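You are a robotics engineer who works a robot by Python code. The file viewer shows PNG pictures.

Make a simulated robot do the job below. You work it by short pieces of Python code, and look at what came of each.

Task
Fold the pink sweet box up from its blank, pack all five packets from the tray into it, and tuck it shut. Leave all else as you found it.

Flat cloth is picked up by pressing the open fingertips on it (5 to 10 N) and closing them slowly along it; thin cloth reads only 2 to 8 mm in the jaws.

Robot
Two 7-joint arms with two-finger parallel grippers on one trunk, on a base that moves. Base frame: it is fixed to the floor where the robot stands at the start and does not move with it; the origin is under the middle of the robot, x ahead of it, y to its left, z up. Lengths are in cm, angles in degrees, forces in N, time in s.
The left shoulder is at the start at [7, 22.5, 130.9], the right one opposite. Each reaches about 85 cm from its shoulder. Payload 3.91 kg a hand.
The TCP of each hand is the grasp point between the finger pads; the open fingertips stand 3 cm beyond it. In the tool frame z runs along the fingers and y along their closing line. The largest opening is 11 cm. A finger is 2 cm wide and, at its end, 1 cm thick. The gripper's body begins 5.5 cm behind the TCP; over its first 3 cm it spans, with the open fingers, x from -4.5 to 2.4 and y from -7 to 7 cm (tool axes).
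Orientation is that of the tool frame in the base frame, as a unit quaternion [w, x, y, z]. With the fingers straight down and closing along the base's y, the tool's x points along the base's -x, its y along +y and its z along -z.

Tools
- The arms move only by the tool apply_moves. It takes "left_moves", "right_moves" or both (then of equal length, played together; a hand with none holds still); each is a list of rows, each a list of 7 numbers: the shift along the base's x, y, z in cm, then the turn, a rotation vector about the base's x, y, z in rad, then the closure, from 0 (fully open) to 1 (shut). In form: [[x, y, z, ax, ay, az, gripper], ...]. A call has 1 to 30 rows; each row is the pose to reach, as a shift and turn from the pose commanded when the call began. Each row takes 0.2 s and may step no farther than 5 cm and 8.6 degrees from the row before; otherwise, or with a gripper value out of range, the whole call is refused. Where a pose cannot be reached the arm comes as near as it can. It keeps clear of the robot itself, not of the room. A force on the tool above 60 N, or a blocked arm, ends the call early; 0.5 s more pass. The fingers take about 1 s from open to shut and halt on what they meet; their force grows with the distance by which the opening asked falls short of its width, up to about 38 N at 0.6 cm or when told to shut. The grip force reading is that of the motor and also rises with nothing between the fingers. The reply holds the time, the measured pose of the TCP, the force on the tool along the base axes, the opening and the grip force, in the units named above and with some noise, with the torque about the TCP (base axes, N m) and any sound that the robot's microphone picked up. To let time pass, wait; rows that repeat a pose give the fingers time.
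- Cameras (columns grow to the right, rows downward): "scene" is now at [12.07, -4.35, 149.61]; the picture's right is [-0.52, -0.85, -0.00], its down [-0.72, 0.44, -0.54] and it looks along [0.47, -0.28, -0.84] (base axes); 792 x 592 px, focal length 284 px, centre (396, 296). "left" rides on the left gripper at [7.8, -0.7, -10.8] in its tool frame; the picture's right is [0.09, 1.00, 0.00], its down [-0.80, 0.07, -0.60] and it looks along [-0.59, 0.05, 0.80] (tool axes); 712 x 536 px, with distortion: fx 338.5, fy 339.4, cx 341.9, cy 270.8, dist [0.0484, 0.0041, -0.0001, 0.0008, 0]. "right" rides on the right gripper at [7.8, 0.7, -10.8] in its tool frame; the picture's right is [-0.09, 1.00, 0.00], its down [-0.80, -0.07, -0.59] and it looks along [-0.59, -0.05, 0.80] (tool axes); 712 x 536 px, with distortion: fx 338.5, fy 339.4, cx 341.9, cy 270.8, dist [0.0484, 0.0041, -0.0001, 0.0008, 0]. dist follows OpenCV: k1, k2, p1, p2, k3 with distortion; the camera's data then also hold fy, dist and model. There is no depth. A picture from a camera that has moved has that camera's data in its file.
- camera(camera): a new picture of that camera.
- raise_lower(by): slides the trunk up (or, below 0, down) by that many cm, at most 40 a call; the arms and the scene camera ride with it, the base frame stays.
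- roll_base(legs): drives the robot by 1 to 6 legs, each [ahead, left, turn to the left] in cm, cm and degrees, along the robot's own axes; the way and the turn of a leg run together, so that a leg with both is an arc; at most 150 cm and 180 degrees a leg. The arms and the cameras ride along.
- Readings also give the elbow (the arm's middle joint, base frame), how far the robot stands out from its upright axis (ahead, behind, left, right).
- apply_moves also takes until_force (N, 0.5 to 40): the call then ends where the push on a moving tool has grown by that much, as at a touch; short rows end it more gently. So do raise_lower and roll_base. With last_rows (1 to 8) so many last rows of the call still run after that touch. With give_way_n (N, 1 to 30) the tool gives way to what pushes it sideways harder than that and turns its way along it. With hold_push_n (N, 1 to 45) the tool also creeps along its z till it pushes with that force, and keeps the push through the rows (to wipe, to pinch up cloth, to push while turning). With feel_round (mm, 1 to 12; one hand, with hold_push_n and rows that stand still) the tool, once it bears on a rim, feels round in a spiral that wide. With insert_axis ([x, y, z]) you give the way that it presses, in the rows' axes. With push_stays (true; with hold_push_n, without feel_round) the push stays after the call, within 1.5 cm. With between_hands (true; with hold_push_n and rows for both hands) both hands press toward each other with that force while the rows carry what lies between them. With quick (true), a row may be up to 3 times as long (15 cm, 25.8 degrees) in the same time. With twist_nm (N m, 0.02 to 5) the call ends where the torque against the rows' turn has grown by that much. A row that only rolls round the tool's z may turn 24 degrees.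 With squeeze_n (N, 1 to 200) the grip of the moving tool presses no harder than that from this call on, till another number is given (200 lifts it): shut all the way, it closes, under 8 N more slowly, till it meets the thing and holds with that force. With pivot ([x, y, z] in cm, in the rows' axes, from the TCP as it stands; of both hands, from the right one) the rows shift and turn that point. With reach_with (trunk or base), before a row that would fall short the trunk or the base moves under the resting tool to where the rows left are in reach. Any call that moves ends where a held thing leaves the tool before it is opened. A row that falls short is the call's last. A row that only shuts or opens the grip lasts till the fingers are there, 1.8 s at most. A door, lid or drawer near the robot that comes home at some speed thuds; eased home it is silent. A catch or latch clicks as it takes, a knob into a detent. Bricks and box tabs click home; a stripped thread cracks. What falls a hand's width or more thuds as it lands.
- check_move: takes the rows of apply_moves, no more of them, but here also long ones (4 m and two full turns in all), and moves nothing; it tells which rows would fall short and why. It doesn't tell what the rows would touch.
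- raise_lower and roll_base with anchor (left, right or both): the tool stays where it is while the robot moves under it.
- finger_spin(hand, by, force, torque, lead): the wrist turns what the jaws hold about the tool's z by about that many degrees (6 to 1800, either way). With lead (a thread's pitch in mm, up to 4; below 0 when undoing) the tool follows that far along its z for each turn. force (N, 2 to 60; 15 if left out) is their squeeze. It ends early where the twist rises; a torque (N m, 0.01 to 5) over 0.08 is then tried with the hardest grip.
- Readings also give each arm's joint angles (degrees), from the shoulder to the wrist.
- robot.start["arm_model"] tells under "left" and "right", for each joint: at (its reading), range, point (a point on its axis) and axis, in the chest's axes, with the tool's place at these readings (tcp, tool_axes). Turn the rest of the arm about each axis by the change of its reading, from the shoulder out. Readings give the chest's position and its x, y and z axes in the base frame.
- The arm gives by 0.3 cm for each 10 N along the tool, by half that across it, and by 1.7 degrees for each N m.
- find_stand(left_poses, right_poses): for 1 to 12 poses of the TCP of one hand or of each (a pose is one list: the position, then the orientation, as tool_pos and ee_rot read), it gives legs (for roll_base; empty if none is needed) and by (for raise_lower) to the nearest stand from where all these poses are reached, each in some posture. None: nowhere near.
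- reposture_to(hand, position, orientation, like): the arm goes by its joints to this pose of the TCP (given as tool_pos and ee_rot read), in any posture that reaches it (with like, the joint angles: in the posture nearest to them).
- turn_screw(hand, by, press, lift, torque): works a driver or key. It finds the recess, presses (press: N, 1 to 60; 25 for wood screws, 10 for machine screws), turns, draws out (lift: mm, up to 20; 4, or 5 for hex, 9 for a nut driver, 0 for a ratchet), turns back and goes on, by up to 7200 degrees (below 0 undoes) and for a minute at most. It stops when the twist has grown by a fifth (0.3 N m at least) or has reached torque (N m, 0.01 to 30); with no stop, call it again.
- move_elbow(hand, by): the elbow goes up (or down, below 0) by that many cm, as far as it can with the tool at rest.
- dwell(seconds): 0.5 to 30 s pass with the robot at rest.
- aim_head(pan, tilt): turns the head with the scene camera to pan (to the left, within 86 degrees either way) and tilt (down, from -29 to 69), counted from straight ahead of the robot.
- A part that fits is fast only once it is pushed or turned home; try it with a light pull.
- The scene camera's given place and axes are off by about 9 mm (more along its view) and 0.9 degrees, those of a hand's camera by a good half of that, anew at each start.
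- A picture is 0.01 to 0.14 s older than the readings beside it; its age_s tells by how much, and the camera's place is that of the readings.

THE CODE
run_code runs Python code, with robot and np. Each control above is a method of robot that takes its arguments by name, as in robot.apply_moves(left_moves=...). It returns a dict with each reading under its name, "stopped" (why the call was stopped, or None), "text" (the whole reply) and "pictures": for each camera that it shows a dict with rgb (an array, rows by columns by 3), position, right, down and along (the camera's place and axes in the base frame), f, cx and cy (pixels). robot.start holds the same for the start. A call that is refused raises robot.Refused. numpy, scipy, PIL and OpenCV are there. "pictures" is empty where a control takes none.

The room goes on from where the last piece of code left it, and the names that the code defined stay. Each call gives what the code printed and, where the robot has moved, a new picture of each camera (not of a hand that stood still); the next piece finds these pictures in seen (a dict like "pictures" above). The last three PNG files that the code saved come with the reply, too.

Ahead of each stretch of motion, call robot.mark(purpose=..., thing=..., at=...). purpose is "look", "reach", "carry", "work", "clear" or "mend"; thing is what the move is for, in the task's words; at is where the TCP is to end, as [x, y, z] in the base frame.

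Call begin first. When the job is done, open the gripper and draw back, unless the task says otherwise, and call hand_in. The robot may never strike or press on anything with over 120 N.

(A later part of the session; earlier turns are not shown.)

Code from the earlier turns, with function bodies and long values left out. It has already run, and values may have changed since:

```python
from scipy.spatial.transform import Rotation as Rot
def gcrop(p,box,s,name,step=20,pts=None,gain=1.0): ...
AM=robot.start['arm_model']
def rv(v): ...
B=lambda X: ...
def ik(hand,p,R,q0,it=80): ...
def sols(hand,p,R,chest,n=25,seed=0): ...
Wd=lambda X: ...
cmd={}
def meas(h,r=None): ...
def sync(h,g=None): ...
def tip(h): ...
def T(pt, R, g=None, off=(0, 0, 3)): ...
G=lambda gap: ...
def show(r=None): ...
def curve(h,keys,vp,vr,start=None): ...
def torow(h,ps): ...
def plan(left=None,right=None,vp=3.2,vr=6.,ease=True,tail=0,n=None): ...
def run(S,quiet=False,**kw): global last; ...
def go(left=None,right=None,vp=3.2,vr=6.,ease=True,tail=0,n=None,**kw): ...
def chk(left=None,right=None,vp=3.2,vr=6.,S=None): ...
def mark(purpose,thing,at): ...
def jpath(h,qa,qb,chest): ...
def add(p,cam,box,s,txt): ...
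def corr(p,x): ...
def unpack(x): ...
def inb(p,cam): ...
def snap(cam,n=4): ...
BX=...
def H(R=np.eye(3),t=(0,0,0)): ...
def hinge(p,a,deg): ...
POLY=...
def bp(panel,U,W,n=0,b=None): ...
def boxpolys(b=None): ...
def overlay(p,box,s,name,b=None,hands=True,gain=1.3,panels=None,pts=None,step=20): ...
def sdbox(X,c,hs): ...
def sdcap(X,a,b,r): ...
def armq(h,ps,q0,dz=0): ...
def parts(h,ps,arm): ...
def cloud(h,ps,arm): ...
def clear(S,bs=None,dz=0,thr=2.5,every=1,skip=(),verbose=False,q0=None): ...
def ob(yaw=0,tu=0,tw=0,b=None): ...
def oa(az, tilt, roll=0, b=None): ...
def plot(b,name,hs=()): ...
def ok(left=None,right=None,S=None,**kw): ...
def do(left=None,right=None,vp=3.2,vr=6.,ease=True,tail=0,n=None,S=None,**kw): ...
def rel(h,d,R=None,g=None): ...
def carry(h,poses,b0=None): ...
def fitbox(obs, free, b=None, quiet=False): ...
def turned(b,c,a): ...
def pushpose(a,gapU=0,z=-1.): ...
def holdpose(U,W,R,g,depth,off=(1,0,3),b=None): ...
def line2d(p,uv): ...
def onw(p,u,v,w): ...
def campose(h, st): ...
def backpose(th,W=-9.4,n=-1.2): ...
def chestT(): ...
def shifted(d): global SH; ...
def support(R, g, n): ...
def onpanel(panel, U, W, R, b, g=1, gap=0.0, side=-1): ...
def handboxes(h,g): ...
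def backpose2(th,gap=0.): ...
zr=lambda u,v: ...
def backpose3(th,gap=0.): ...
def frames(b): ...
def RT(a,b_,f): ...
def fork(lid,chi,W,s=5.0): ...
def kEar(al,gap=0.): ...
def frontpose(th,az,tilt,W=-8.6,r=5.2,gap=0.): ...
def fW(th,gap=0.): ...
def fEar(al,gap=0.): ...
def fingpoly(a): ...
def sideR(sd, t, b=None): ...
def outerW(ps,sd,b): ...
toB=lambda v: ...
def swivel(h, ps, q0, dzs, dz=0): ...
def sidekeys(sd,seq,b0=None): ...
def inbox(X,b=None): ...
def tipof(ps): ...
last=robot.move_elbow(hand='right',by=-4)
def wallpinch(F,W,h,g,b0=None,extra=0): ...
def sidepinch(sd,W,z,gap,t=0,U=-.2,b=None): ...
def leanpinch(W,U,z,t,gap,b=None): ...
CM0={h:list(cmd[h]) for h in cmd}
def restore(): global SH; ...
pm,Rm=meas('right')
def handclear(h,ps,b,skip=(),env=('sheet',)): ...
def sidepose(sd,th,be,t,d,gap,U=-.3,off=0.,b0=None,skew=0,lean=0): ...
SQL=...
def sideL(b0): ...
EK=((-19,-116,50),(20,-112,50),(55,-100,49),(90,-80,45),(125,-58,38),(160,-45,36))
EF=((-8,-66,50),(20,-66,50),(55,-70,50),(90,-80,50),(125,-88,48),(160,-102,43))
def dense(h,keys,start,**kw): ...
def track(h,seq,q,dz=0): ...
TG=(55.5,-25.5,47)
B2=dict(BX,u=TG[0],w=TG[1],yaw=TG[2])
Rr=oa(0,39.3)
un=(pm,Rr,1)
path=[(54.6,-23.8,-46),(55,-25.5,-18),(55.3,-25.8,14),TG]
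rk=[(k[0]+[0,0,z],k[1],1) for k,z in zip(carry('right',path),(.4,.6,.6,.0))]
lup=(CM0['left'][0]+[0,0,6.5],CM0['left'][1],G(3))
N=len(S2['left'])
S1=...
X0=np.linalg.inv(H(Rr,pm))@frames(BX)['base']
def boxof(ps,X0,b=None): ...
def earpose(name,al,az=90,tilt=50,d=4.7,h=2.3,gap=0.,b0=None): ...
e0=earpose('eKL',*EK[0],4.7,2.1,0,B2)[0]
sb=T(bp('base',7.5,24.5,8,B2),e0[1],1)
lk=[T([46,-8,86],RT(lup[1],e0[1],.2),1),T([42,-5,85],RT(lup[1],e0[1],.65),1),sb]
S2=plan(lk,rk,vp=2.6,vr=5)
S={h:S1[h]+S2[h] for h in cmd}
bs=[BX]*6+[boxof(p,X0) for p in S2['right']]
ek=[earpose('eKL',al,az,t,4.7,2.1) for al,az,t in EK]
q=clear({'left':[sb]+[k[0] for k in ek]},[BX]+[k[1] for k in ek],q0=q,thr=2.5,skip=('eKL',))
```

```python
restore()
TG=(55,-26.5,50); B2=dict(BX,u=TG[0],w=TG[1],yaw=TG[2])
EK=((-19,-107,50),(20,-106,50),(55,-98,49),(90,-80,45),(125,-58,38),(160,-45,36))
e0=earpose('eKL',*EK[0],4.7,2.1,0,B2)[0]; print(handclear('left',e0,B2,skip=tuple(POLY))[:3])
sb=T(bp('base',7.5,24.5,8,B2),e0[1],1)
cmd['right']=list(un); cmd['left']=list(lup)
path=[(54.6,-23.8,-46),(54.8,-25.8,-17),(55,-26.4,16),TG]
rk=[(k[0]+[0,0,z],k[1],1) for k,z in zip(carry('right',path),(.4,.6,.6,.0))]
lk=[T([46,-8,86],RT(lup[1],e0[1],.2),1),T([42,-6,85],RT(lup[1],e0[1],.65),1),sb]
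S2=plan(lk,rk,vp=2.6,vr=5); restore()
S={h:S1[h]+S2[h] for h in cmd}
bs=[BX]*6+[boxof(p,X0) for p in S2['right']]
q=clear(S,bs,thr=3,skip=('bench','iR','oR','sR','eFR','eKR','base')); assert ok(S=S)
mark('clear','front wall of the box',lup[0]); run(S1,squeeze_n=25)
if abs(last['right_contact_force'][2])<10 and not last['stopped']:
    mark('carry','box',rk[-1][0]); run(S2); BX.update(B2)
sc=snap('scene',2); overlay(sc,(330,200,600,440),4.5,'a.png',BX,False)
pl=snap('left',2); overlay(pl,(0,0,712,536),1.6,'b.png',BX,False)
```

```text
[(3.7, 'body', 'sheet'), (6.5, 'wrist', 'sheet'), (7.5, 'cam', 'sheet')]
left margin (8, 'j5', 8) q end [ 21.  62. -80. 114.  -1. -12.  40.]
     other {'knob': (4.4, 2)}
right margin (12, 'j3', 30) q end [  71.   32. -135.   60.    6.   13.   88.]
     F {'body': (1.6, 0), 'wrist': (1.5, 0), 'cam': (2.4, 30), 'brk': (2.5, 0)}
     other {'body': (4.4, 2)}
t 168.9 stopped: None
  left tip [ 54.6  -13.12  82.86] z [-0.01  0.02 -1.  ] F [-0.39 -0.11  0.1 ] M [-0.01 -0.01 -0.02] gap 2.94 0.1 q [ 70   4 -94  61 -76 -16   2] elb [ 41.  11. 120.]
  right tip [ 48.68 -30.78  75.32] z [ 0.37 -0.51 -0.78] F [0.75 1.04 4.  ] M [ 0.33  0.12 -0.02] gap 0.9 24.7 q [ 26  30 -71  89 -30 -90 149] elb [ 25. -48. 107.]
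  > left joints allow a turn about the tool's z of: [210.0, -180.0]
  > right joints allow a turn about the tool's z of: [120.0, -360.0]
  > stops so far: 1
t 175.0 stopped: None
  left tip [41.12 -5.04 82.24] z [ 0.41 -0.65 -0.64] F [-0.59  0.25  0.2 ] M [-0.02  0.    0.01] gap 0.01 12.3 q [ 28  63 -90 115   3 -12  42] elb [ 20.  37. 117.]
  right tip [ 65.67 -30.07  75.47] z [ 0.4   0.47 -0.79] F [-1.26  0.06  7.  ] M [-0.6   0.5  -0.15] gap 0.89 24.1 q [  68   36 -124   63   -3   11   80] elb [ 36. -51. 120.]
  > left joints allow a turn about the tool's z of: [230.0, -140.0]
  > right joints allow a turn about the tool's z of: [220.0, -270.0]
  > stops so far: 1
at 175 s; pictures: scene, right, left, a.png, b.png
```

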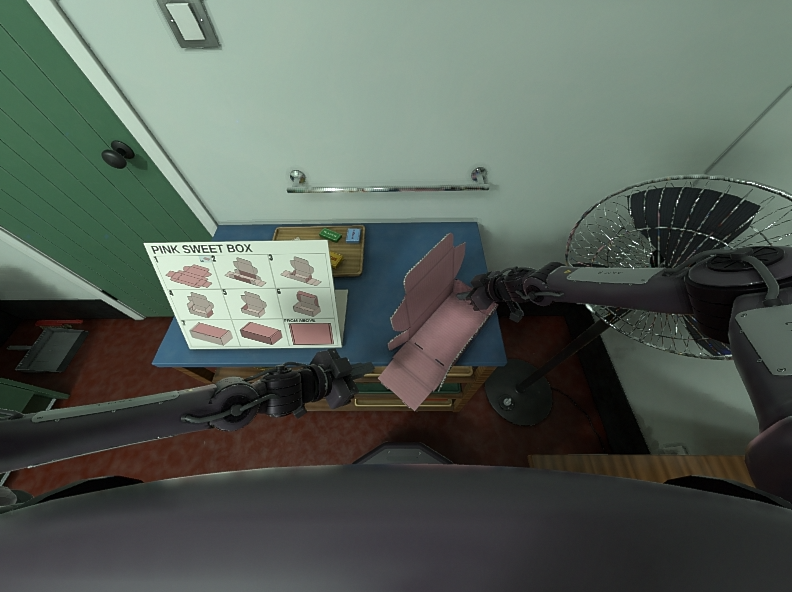

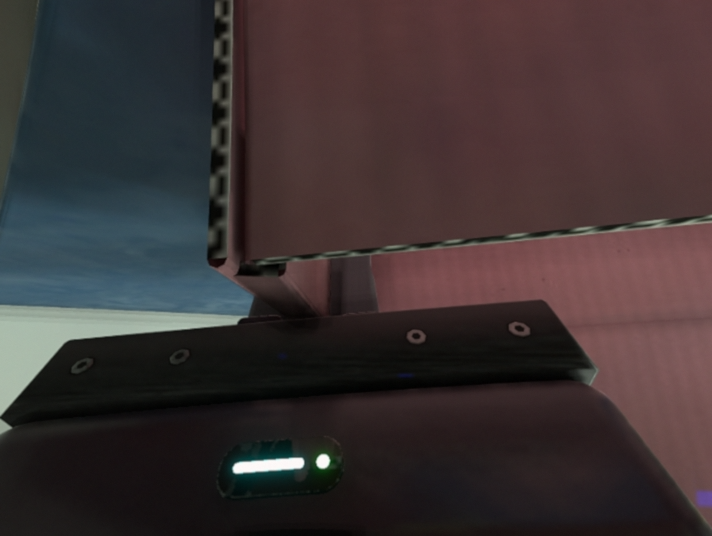

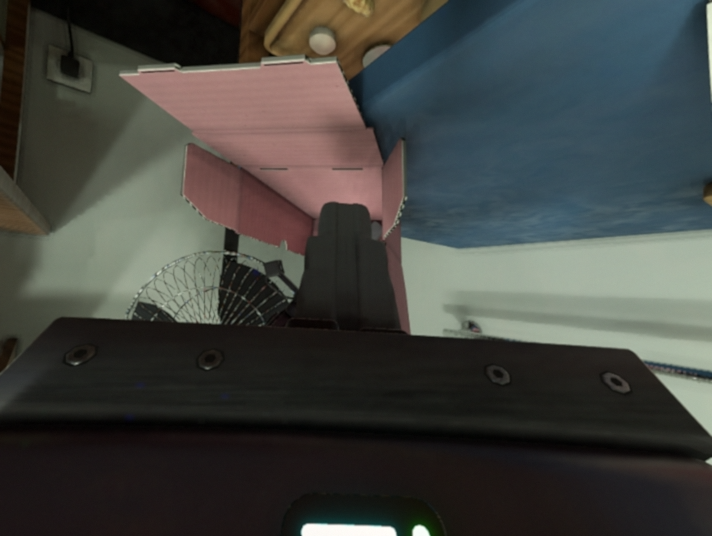

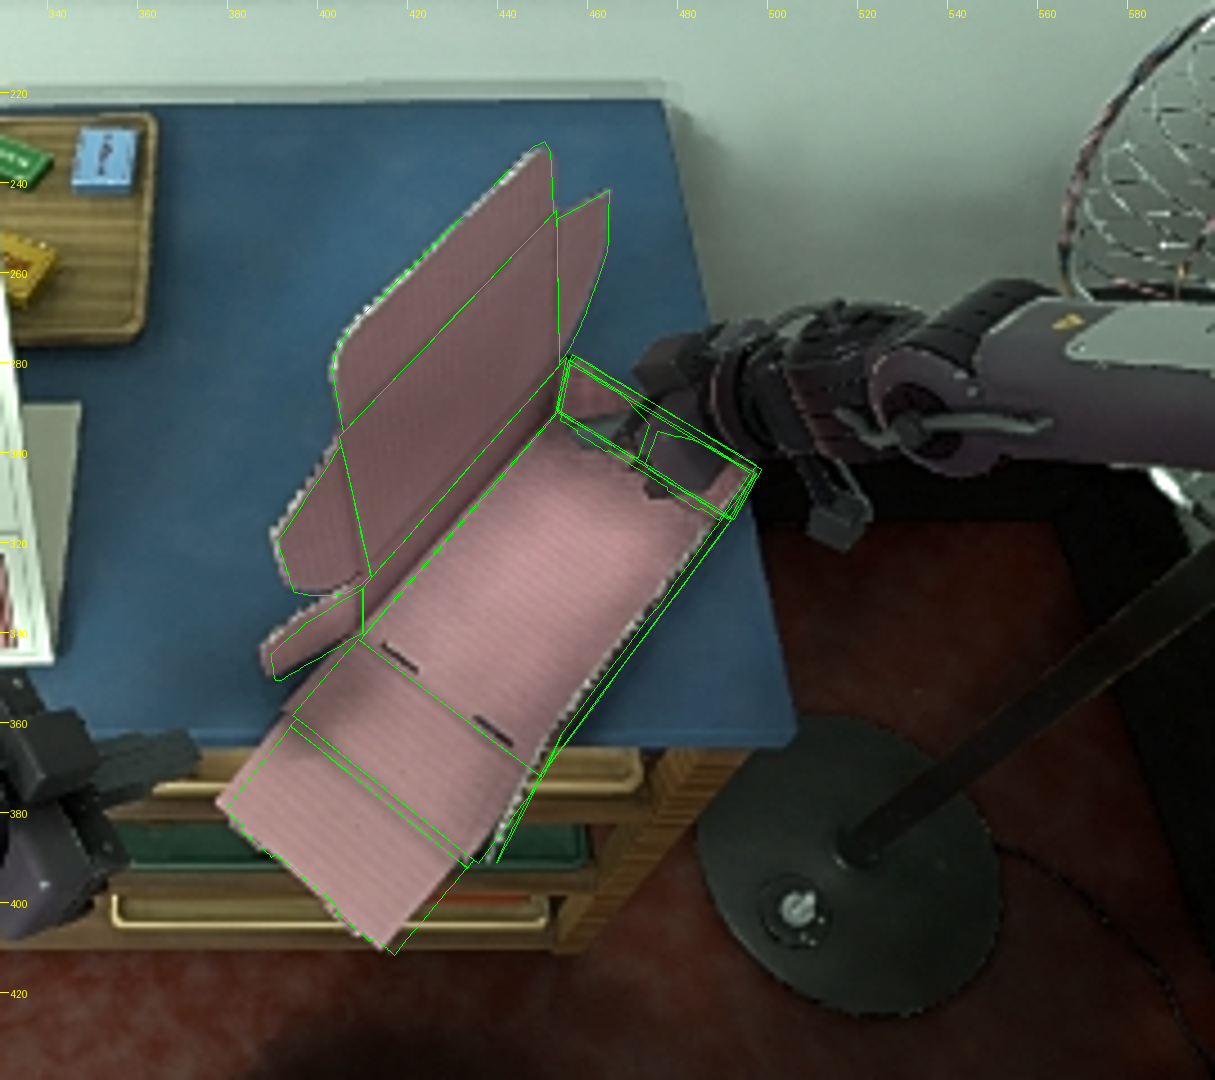

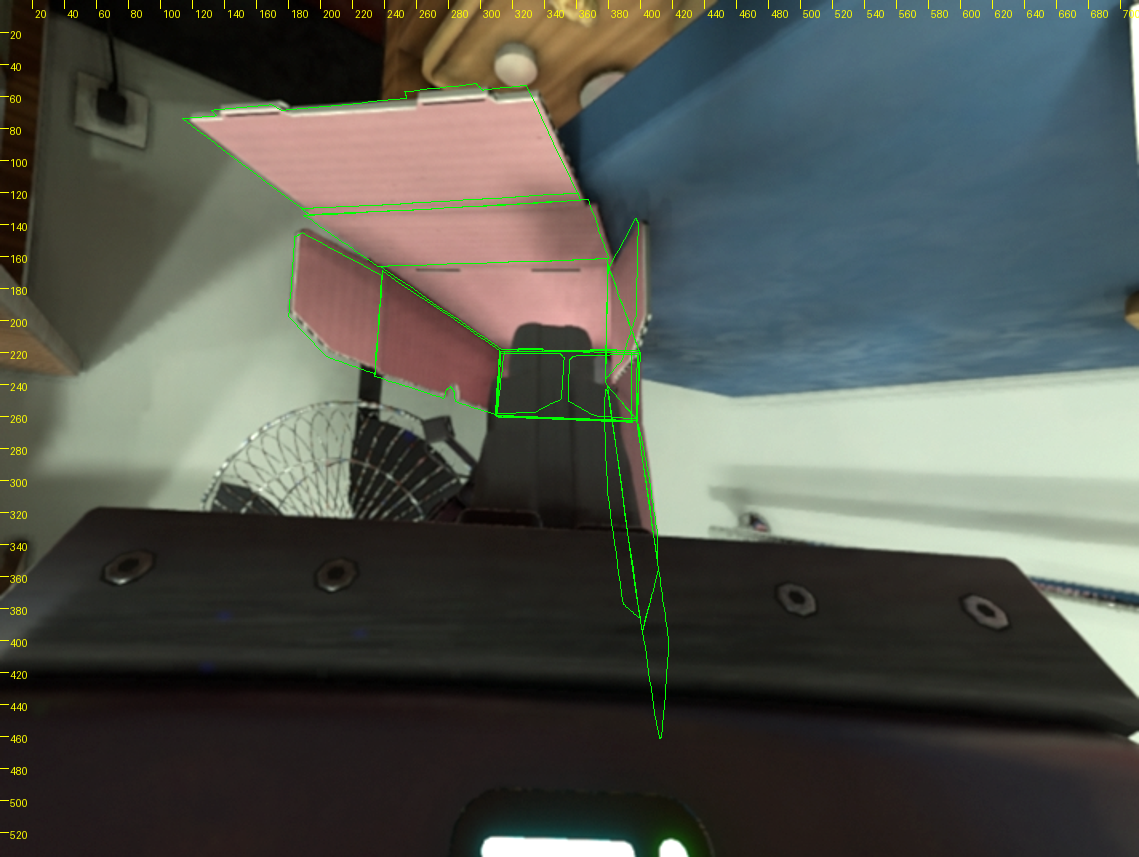

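```python
gcrop(pl,(100,40,420,260),3.8,'a.png',step=10,gain=1.3)
obs=[(pl,119,74,'iL',-6.1,24),(pl,335,61,'iL',6.1,24),(pl,403,140,'eKL',7.1,16.7),(pl,187,144,'eFL',-7.1,16.7),(sc,377.3,377.5,'iL',6.1,24),(sc,415.3,410.5,'iL',-6.1,24),(sc,465,241.7,'dR',23.4,-15.2),(sc,389.7,319.5,'dL',23.4,15.2),(pl,273,167.5,'base',-3.5,10.2),(pl,347,168,'base',3.5,10.2)]
b=fitbox(obs,['u','w','yaw','z','eKL','eFL','lid','oL'])
b=fitbox(obs,['u','w','yaw','eKL','eFL','lid'])
overlay(pl,(100,40,420,260),3.8,'b.png',b,False)
overlay(sc,(360,220,520,420),5.5,'c.png',b,False)
```

```text
{'u': 55.01, 'w': -26.55, 'yaw': 48.97, 'z': 74.3, 'eKL': -20.28, 'eFL': -8.87, 'lid': -10.98, 'oL': 0.78} res [-0.5  3.3  2.1 -1.2  0.1 -2.   0.1  1.2  1.4  0.4  0.4  0.1  0.3 -0.3  0.3 -1.5 -0.2  1.1 -1.1 -1. ]
{'u': 55.03, 'w': -26.65, 'yaw': 49.0, 'eKL': -20.92, 'eFL': -8.84, 'lid': -11.61} res [-0.   0.8  1.3 -4.   0.1 -1.6  0.1  1.5  1.9  0.6  0.8  0.2  0.3 -0.5  0.4 -1.8 -0.5  1.2 -1.6 -0.8]
at 175 s; pictures: a.png, b.png, c.png
```

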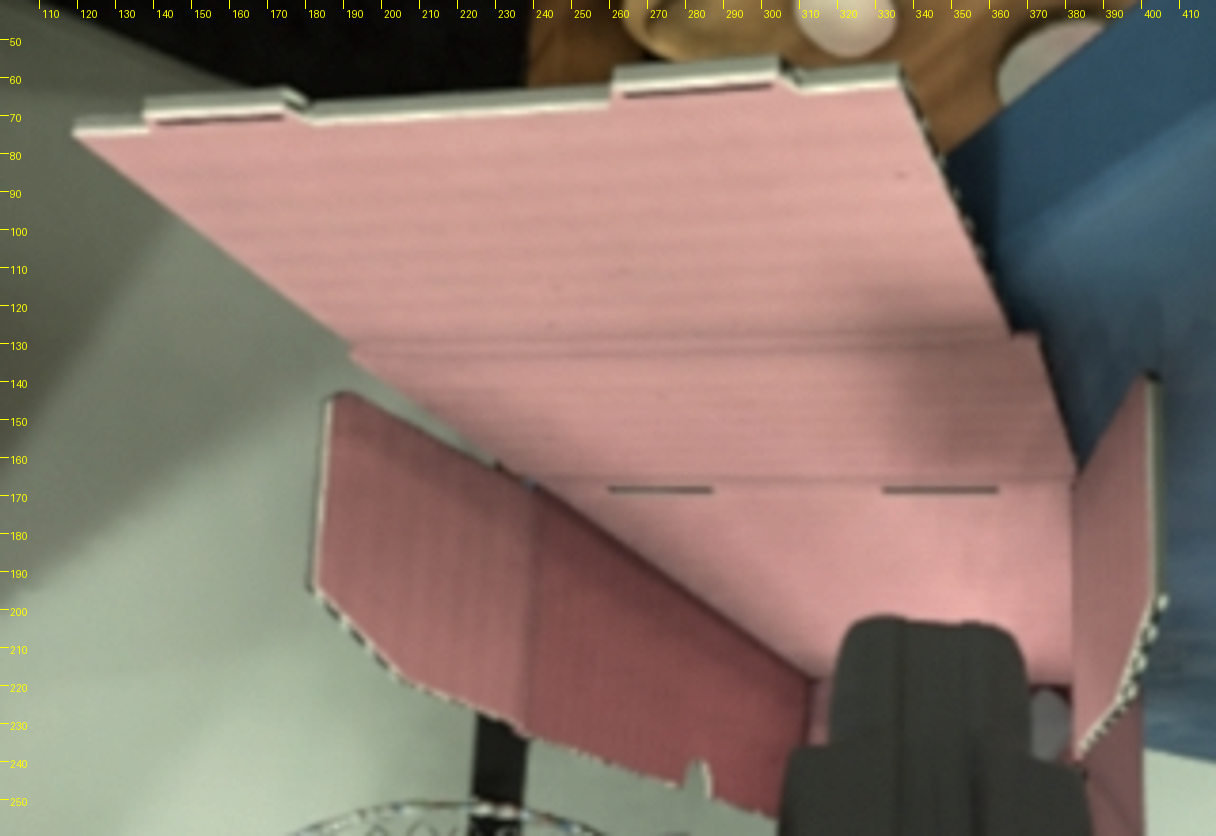

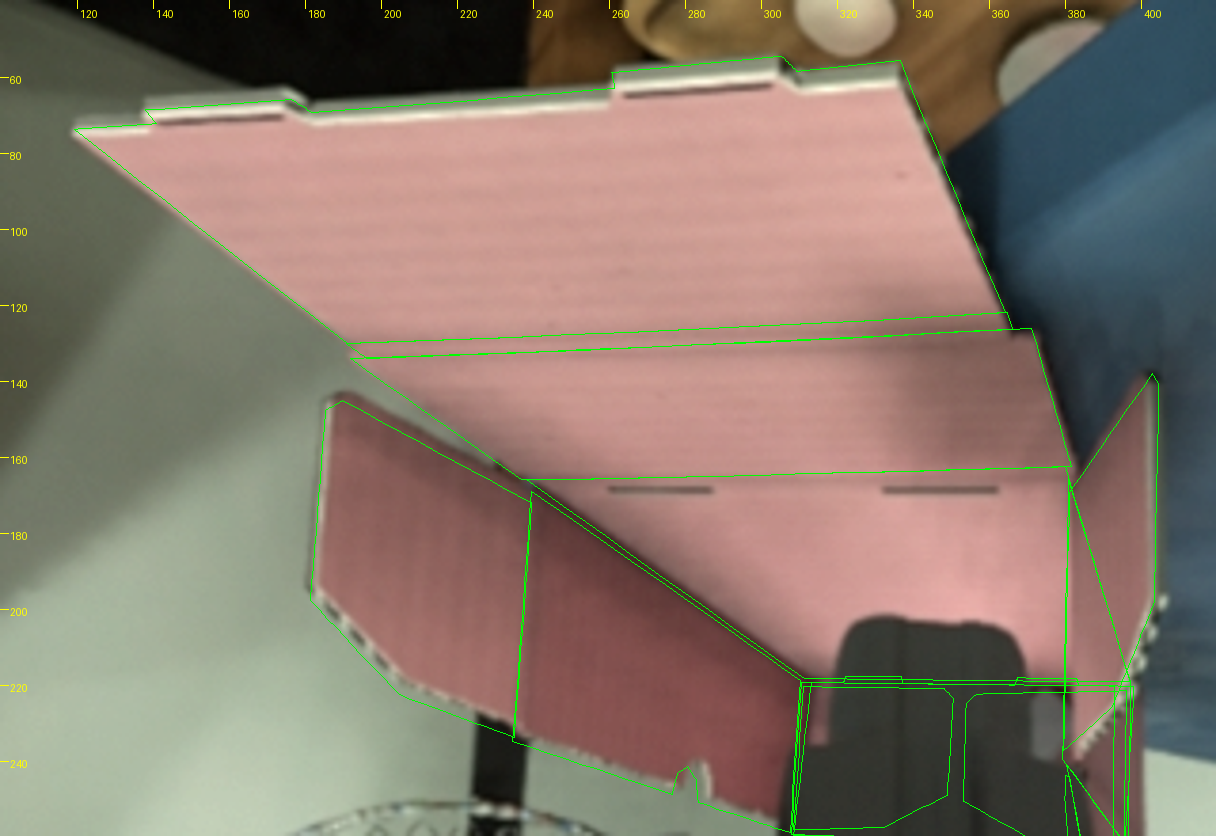

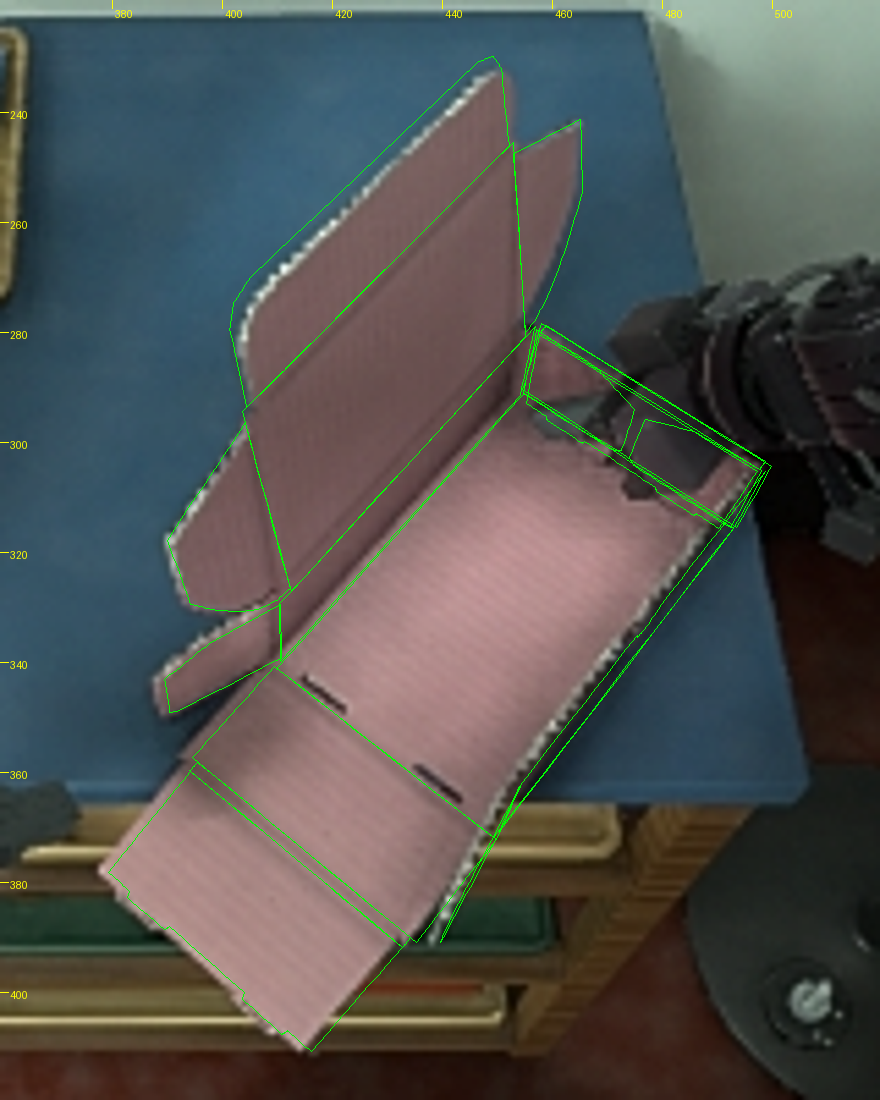

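```python
BX.update(u=55.0,w=-26.55,yaw=48.9,z=74.32,eKL=-21,eFL=-9,lid=-10.5)
EK=((-21,-107,50),(20,-106,50),(55,-98,49),(90,-80,45),(125,-58,38),(160,-45,36))
ek=[earpose('eKL',al,az,t,4.7,2.1) for al,az,t in EK]
ap=[earpose('eKL',-21,-107,50,8.3,4.2,1.3)[0],earpose('eKL',-21,-107,50,5.3,2.2,1.1)[0]]
Sa=plan(ap,None,vp=2.2)
q=clear(Sa,thr=2.5,skip=('bench',))
mid=[earpose('eKL',al,np.interp(al,[e[0] for e in EK],[e[1] for e in EK]),np.interp(al,[e[0] for e in EK],[e[2] for e in EK]),4.7,2.1) for al in np.r_[np.arange(-12,160,9.),160]]
q=clear({'left':[m[0] for m in mid]},[m[1] for m in mid],q0=q,thr=2,skip=('eKL','bench'))
S={'left':Sa['left']+[m[0] for m in mid]}
print(len(S['left']),ok(S=S), max(np.degrees(Rot.from_matrix(a[1]@b_[1].T).magnitude()) for a,b_ in zip(S['left'],S['left'][1:])))
```

```text
left margin (32, 'j4', 0) q end [ 35.  43. -87.  89.  -5.  -5.  46.]
     eKL {'fing': (0.8, 7)}
     sheet {'body': (1.6, 6)}
left margin (26, 'j2', 20) q end [ 24.   3. -79.  73.  30. -67.  54.]
     F {'body': (1.1, 16)}
     dL {'body': (1.5, 19)}
     eFL {'body': (1.2, 14), 'cam': (1.8, 20)}
29 True 5.936382119776791
at 175 s; pictures: scene
```

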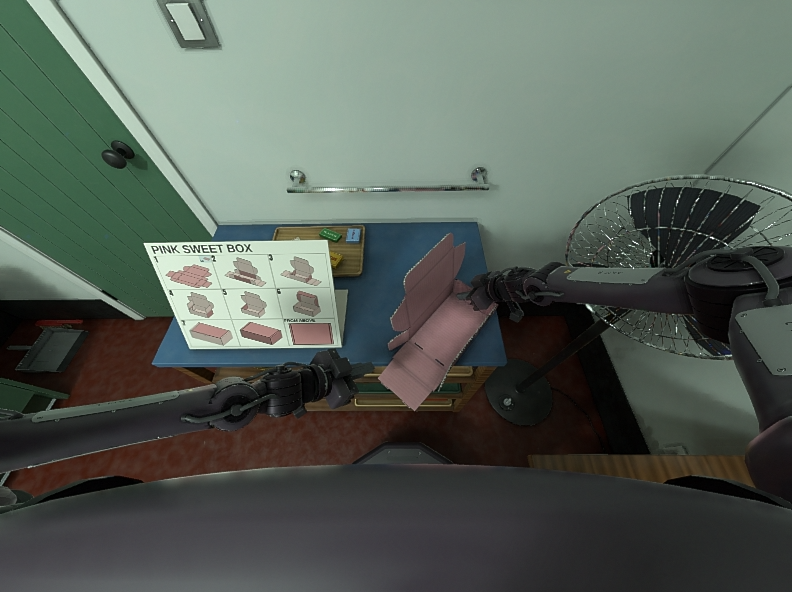

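```python
EK=((-21,-99,46),(20,-102,48),(55,-98,49),(90,-80,45),(125,-58,38),(160,-45,36))
def earpath(name,EK,als,h=2.1,d=4.7): return [earpose(name,al,np.interp(al,[e[0] for e in EK],[e[1] for e in EK]),np.interp(al,[e[0] for e in EK],[e[2] for e in EK]),d,h) for al in als]
ap=[earpose('eKL',-21,-99,46,7.6,4.0,1.0)[0],earpose('eKL',-21,-99,46,5.4,2.3,1.15)[0]]
Sa=plan(ap,None,vp=2.2)
q=clear(Sa,thr=2.5,skip=('bench',))
mid=earpath('eKL',EK,np.r_[np.arange(-18,160,9.5),160])
S={'left':Sa['left']+[m[0] for m in mid]}
worst=min(handclear('left',p,BX,skip=tuple(POLY))[0][0] for p in S['left']); print(worst)
if worst>2.6:
    mark('reach','rear left ear of the box',ap[-1][0]); do(S=Sa)
    mark('work','rear left ear of the box',mid[-1][0][0]); do(S={'left':[m[0] for m in mid]+[mid[-1][0]]*10})
    sc=snap('scene',2); overlay(sc,(340,220,520,420),5.5,'c.png',mid[-1][1],False)
    pl=snap('left',2); overlay(pl,(0,0,712,400),1.7,'b.png',mid[-1][1],False)
```

```text
left margin (31, 'j4', 0) q end [ 34.  43. -86.  92.  -5. -16.  51.]
     eKL {'fing': (0.8, 6)}
     sheet {'body': (2.7, 5)}
2.7
t 176.9 stopped: None
  left tip [51.61 -8.52 76.55] z [ 0.46 -0.55 -0.69] F [-0.36 -0.2  -0.2 ] M [-0.01  0.02 -0.01] gap 0.01 12.9 q [ 34  43 -86  92  -4 -15  50] elb [ 26.  30. 112.]
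  right tip [ 65.69 -30.07  75.48] z [ 0.4   0.47 -0.79] F [-2.3  -0.33  7.4 ] M [-0.51  0.47 -0.06] gap 0.89 24.3 q [  68   36 -124   63   -3   11   80] elb [ 36. -51. 120.]
  > left joints allow a turn about the tool's z of: [260.0, -190.0]
  > stops so far: 1
t 183.6 stopped: None
  left tip [ 52.87 -19.23  76.52] z [ 0.58  0.04 -0.81] F [-0.87 -0.24 -0.4 ] M [-0.03 -0.01  0.  ] gap 0.01 12.4 q [ 24   4 -80  74  30 -66  54] elb [ 25.  11. 104.]
  right tip [ 65.76 -30.04  75.33] z [ 0.4   0.47 -0.79] F [-0.93  0.36  8.2 ] M [-0.61  0.44 -0.16] gap 0.89 24.2 q [  68   36 -124   63   -3   11   80] elb [ 36. -51. 120.]
  > left joints allow a turn about the tool's z of: [280.0, -70.0]
  > stops so far: 1
at 184 s; pictures: scene, left, c.png, b.png
```

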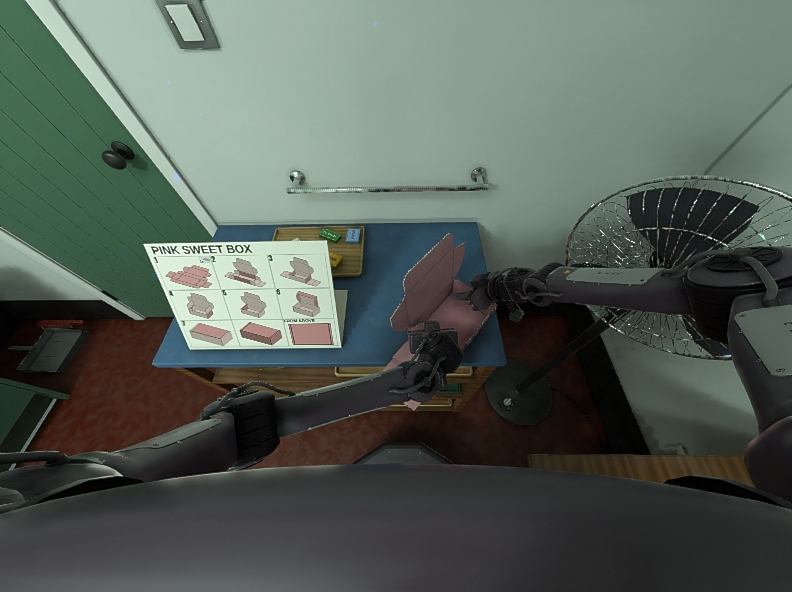

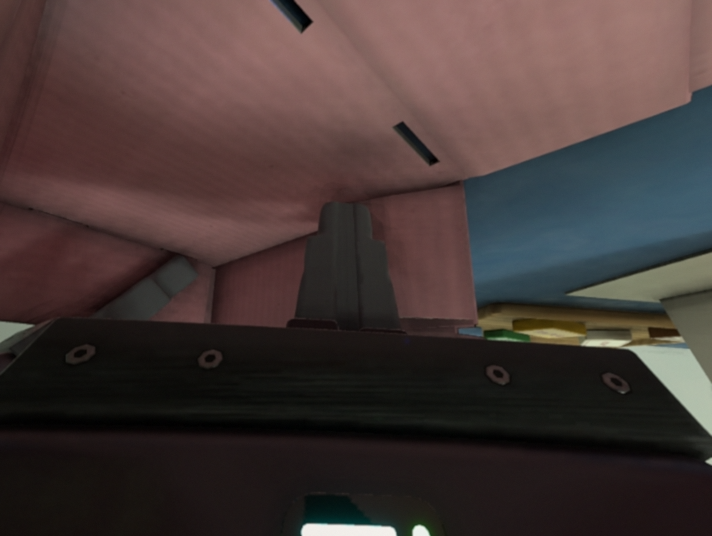

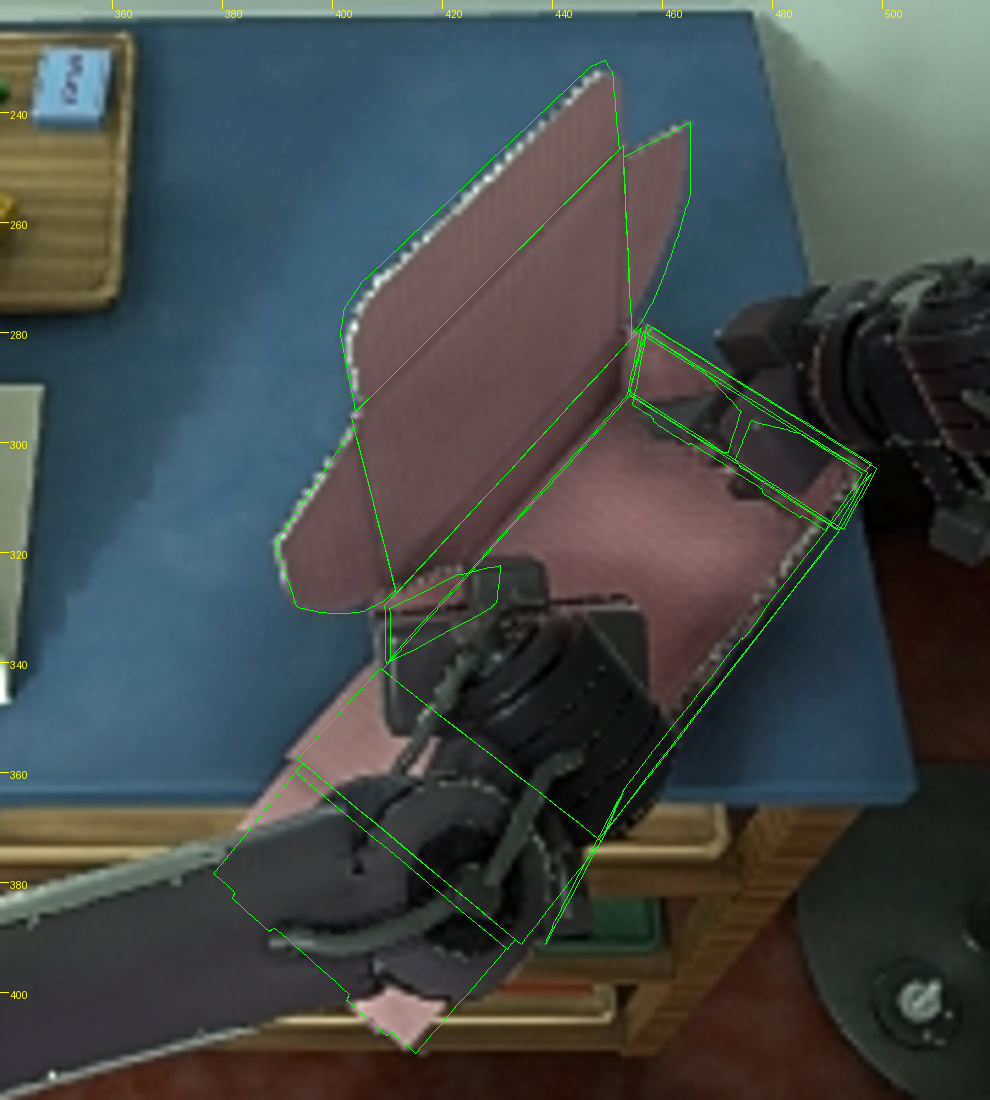

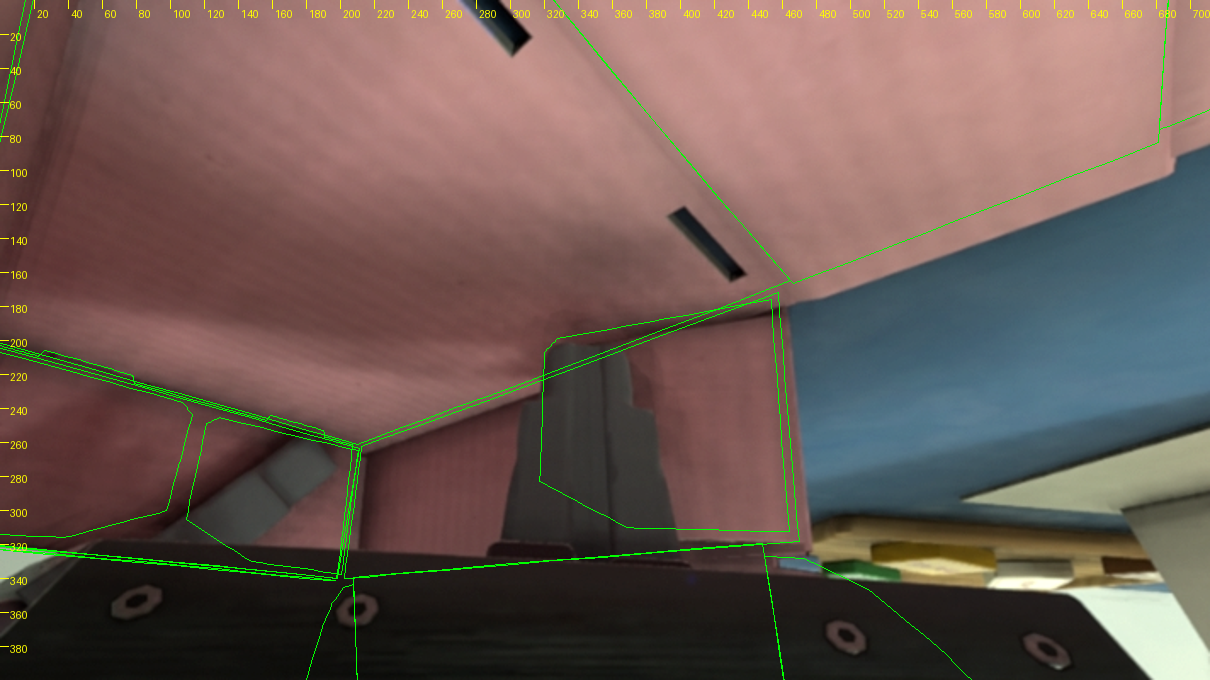

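```python
EK2=EK+((170,-45,36),)
more=[m[0] for m in earpath('eKL',EK2,[163,166,166,166,166,166],d=4.5)]
back=[m[0] for m in earpath('eKL',EK2,[157,145,132,118,104])]
EF=((-9,-64,50),(20,-66,50),(55,-70,50),(90,-80,50),(125,-88,48),(160,-102,43),(170,-104,43))
BX.update(eKL=90)
keys=[T(bp('base',1.0,14.5,3.4),oa(-78,48),1),T(bp('base',-3.5,18.2,4.4),oa(-72,50),1),T(bp('base',-8.3,18.6,3.8),oa(-66,50),1),earpose('eFL',-9,-64,50,5.4,2.3,1.0)[0]]
tr=dense('left',keys,back[-1],vp=2.2)
S={'left':more+back+tr}
q=clear({'left':tr},thr=2.5,skip=('bench',)); print(len(S['left']))
mark('work','rear left ear of the box',more[-1][0]); do(S={'left':more})
mark('reach','front left ear of the box',tr[-1][0]); do(S={'left':back+tr})
sc=snap('scene',2); overlay(sc,(340,220,520,420),5.5,'c.png',BX,False)
pl=snap('left',2); overlay(pl,(0,0,712,400),1.7,'b.png',BX,False)
```

```text
left margin (15, 'j5', 8) q end [  12.    5. -102.   79.   66.  -46.   28.]
     eFL {'tip': (0.5, 9), 'fing': (1.0, 10)}
     eKL {'tip': (0.3, 0)}
22
t 184.9 stopped: None
  left tip [ 52.98 -18.84  76.5 ] z [ 0.59  0.04 -0.81] F [ 0.22 -1.18 -0.3 ] M [-0.03  0.01  0.01] gap 0.01 12.6 q [ 24   5 -79  74  30 -66  54] elb [ 25.  11. 104.]
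  right tip [ 65.76 -30.04  75.33] z [ 0.4   0.47 -0.79] F [-0.67 -0.19  7.6 ] M [-0.57  0.49 -0.19] gap 0.89 24.6 q [  68   36 -124   63   -3   11   80] elb [ 36. -51. 120.]
  > left joints allow a turn about the tool's z of: [280.0, -70.0]
  > stops so far: 1
Traceback (most recent call last):
  File "code104", line 11, in <module>
    mark('reach','front left ear of the box',tr[-1][0]); do(S={'left':back+tr})
                                                         ~~^^^^^^^^^^^^^^^^^^^^
  File "code25", line 10, in do
    return run(S,**kw)
  File "code9", line 59, in run
    last=robot.apply_moves(**{h+'_moves':[torow(h,x) for x in sq[i:j]] for h,sq in S.items()},**kw)
Refused: row 5 steps farther than a row can; nothing moved
at 185 s; pictures: scene
```

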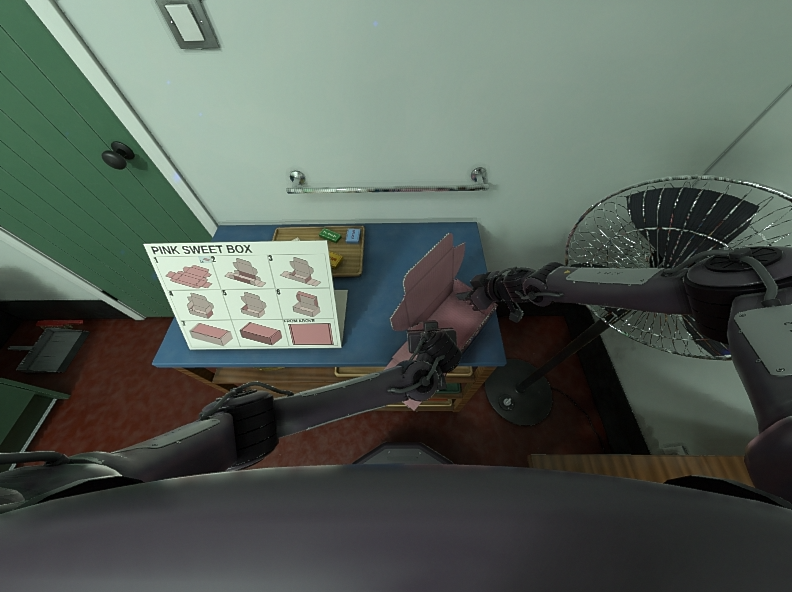

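```python
back=[m[0] for m in earpath('eKL',EK2,[157,146,135,124,114,104])]
keys=[T(bp('base',1.0,14.5,3.4),oa(-78,48),1),T(bp('base',-3.5,18.6,4.4),oa(-72,50),1),T(bp('base',-8.3,19.0,3.8),oa(-66,50),1),earpose('eFL',-9,-64,50,5.4,2.3,1.0)[0]]
tr=dense('left',keys,back[-1],vp=2.2)
mark('reach','front left ear of the box',tr[-1][0]); do(S={'left':back+tr})
sc=snap('scene',2); overlay(sc,(340,220,520,420),5.5,'c.png',BX,False)
pl=snap('left',2); overlay(pl,(100,0,612,360),2.3,'b.png',BX,False)
```

```text
t 188.7 stopped: None
  left tip [ 36.95 -23.22  76.65] z [ 0.74 -0.2  -0.65] F [ 0.13 -0.48  0.1 ] M [ 0.03  0.01 -0.02] gap 0.01 12.3 q [  12    6 -102   80   67  -46   28] elb [ 18.  11. 101.]
  right tip [ 65.75 -30.02  75.33] z [ 0.4   0.47 -0.79] F [-1.3  -0.57  6.8 ] M [-0.51  0.39 -0.09] gap 0.89 24.7 q [  68   35 -124   63   -3   11   80] elb [ 36. -51. 120.]
  > left joints allow a turn about the tool's z of: [340.0, -180.0]
  > stops so far: 1
at 189 s; pictures: scene, left, c.png, b.png
```

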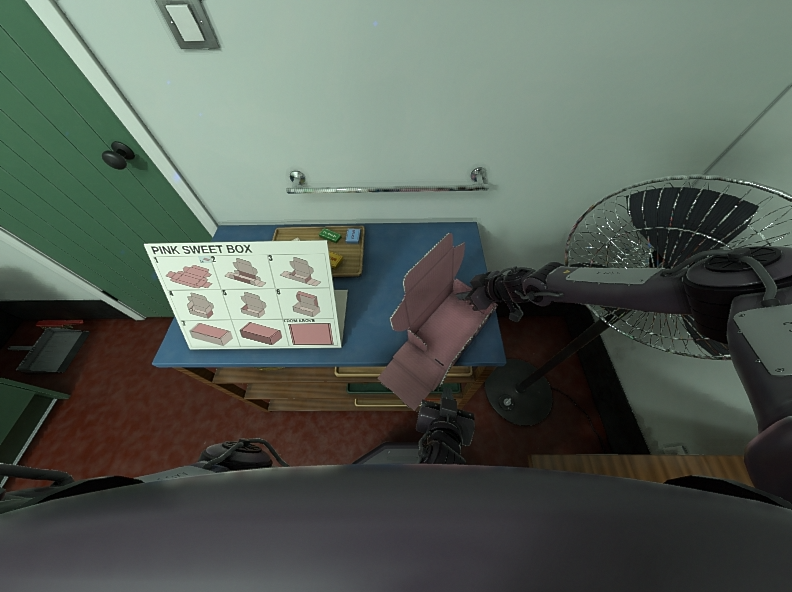

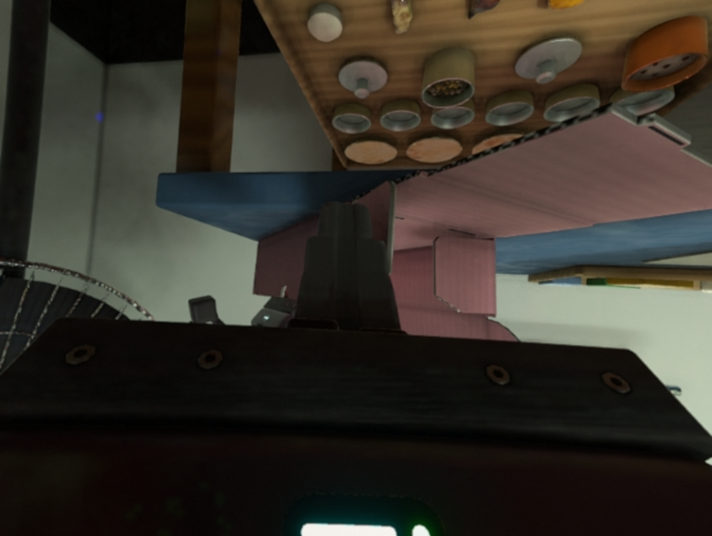

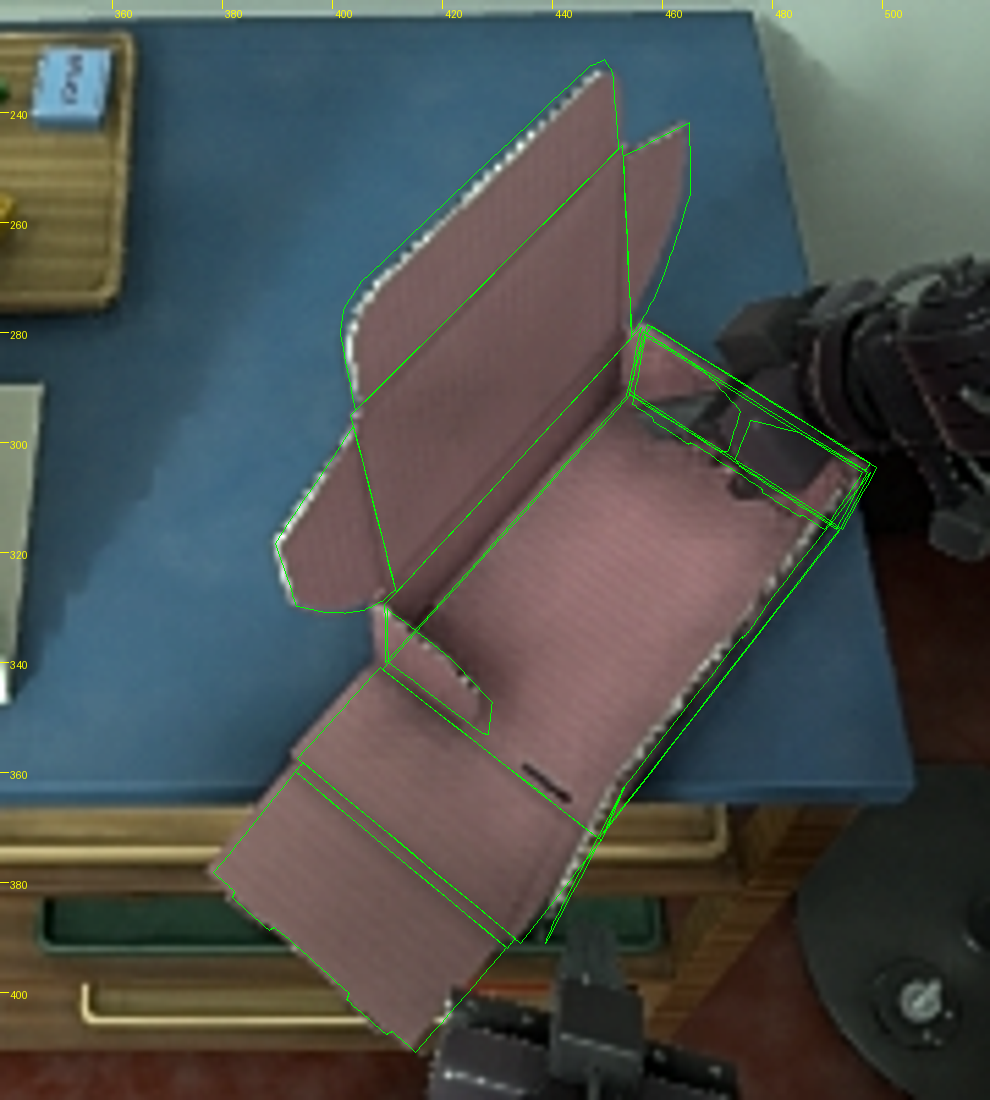

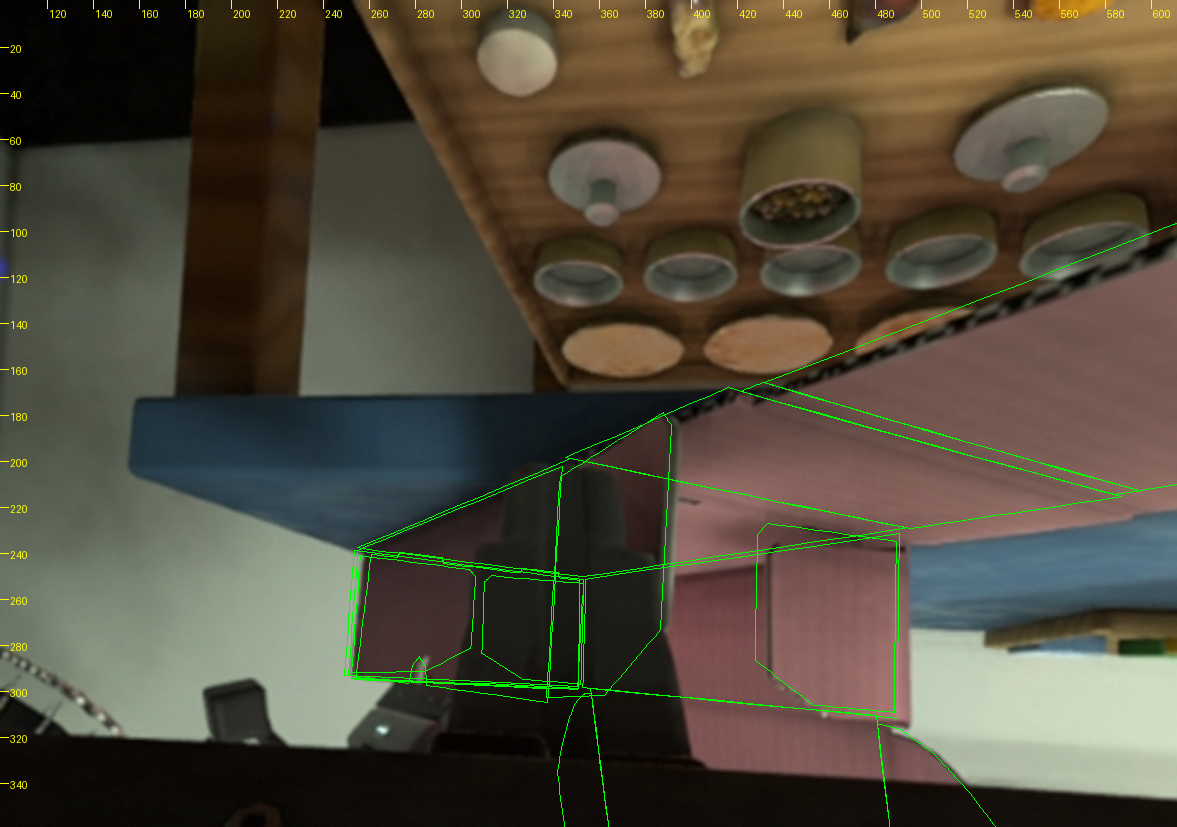

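```python
BX.update(z=74.45,yaw=48.7)
mid=earpath('eFL',EF,np.r_[np.arange(-6,163,9.5),163],d=4.6)
q=clear({'left':[m[0] for m in mid]},[m[1] for m in mid],thr=2,skip=('eFL','bench'))
mark('work','front left ear of the box',mid[-1][0][0]); do(S={'left':[m[0] for m in mid]+[mid[-1][0]]*11})
sc=snap('scene',2); overlay(sc,(340,220,520,420),5.5,'c.png',mid[-1][1],False)
pl=snap('left',2); overlay(pl,(0,0,712,400),1.7,'b.png',mid[-1][1],False)
```

```text
left margin (21, 'j5', 0) q end [ 31.  19. -84.  84.  -8. -31.  47.]
     eKL {'body': (1.7, 18)}
t 195.0 stopped: None
  left tip [ 47.52 -25.24  76.57] z [ 0.4  -0.55 -0.73] F [0.35 0.62 0.1 ] M [ 0.03 -0.    0.02] gap 0.01 12.7 q [ 31  20 -85  85  -7 -32  46] elb [ 28.  19. 106.]
  right tip [ 65.74 -30.01  75.34] z [ 0.4   0.47 -0.79] F [-0.85  0.08  6.6 ] M [-0.48  0.44 -0.01] gap 0.89 24.3 q [  68   36 -124   63   -3   12   80] elb [ 36. -51. 120.]
  > left joints allow a turn about the tool's z of: [280.0, -160.0]
  > stops so far: 1
at 195 s; pictures: scene, left, c.png, b.png
```

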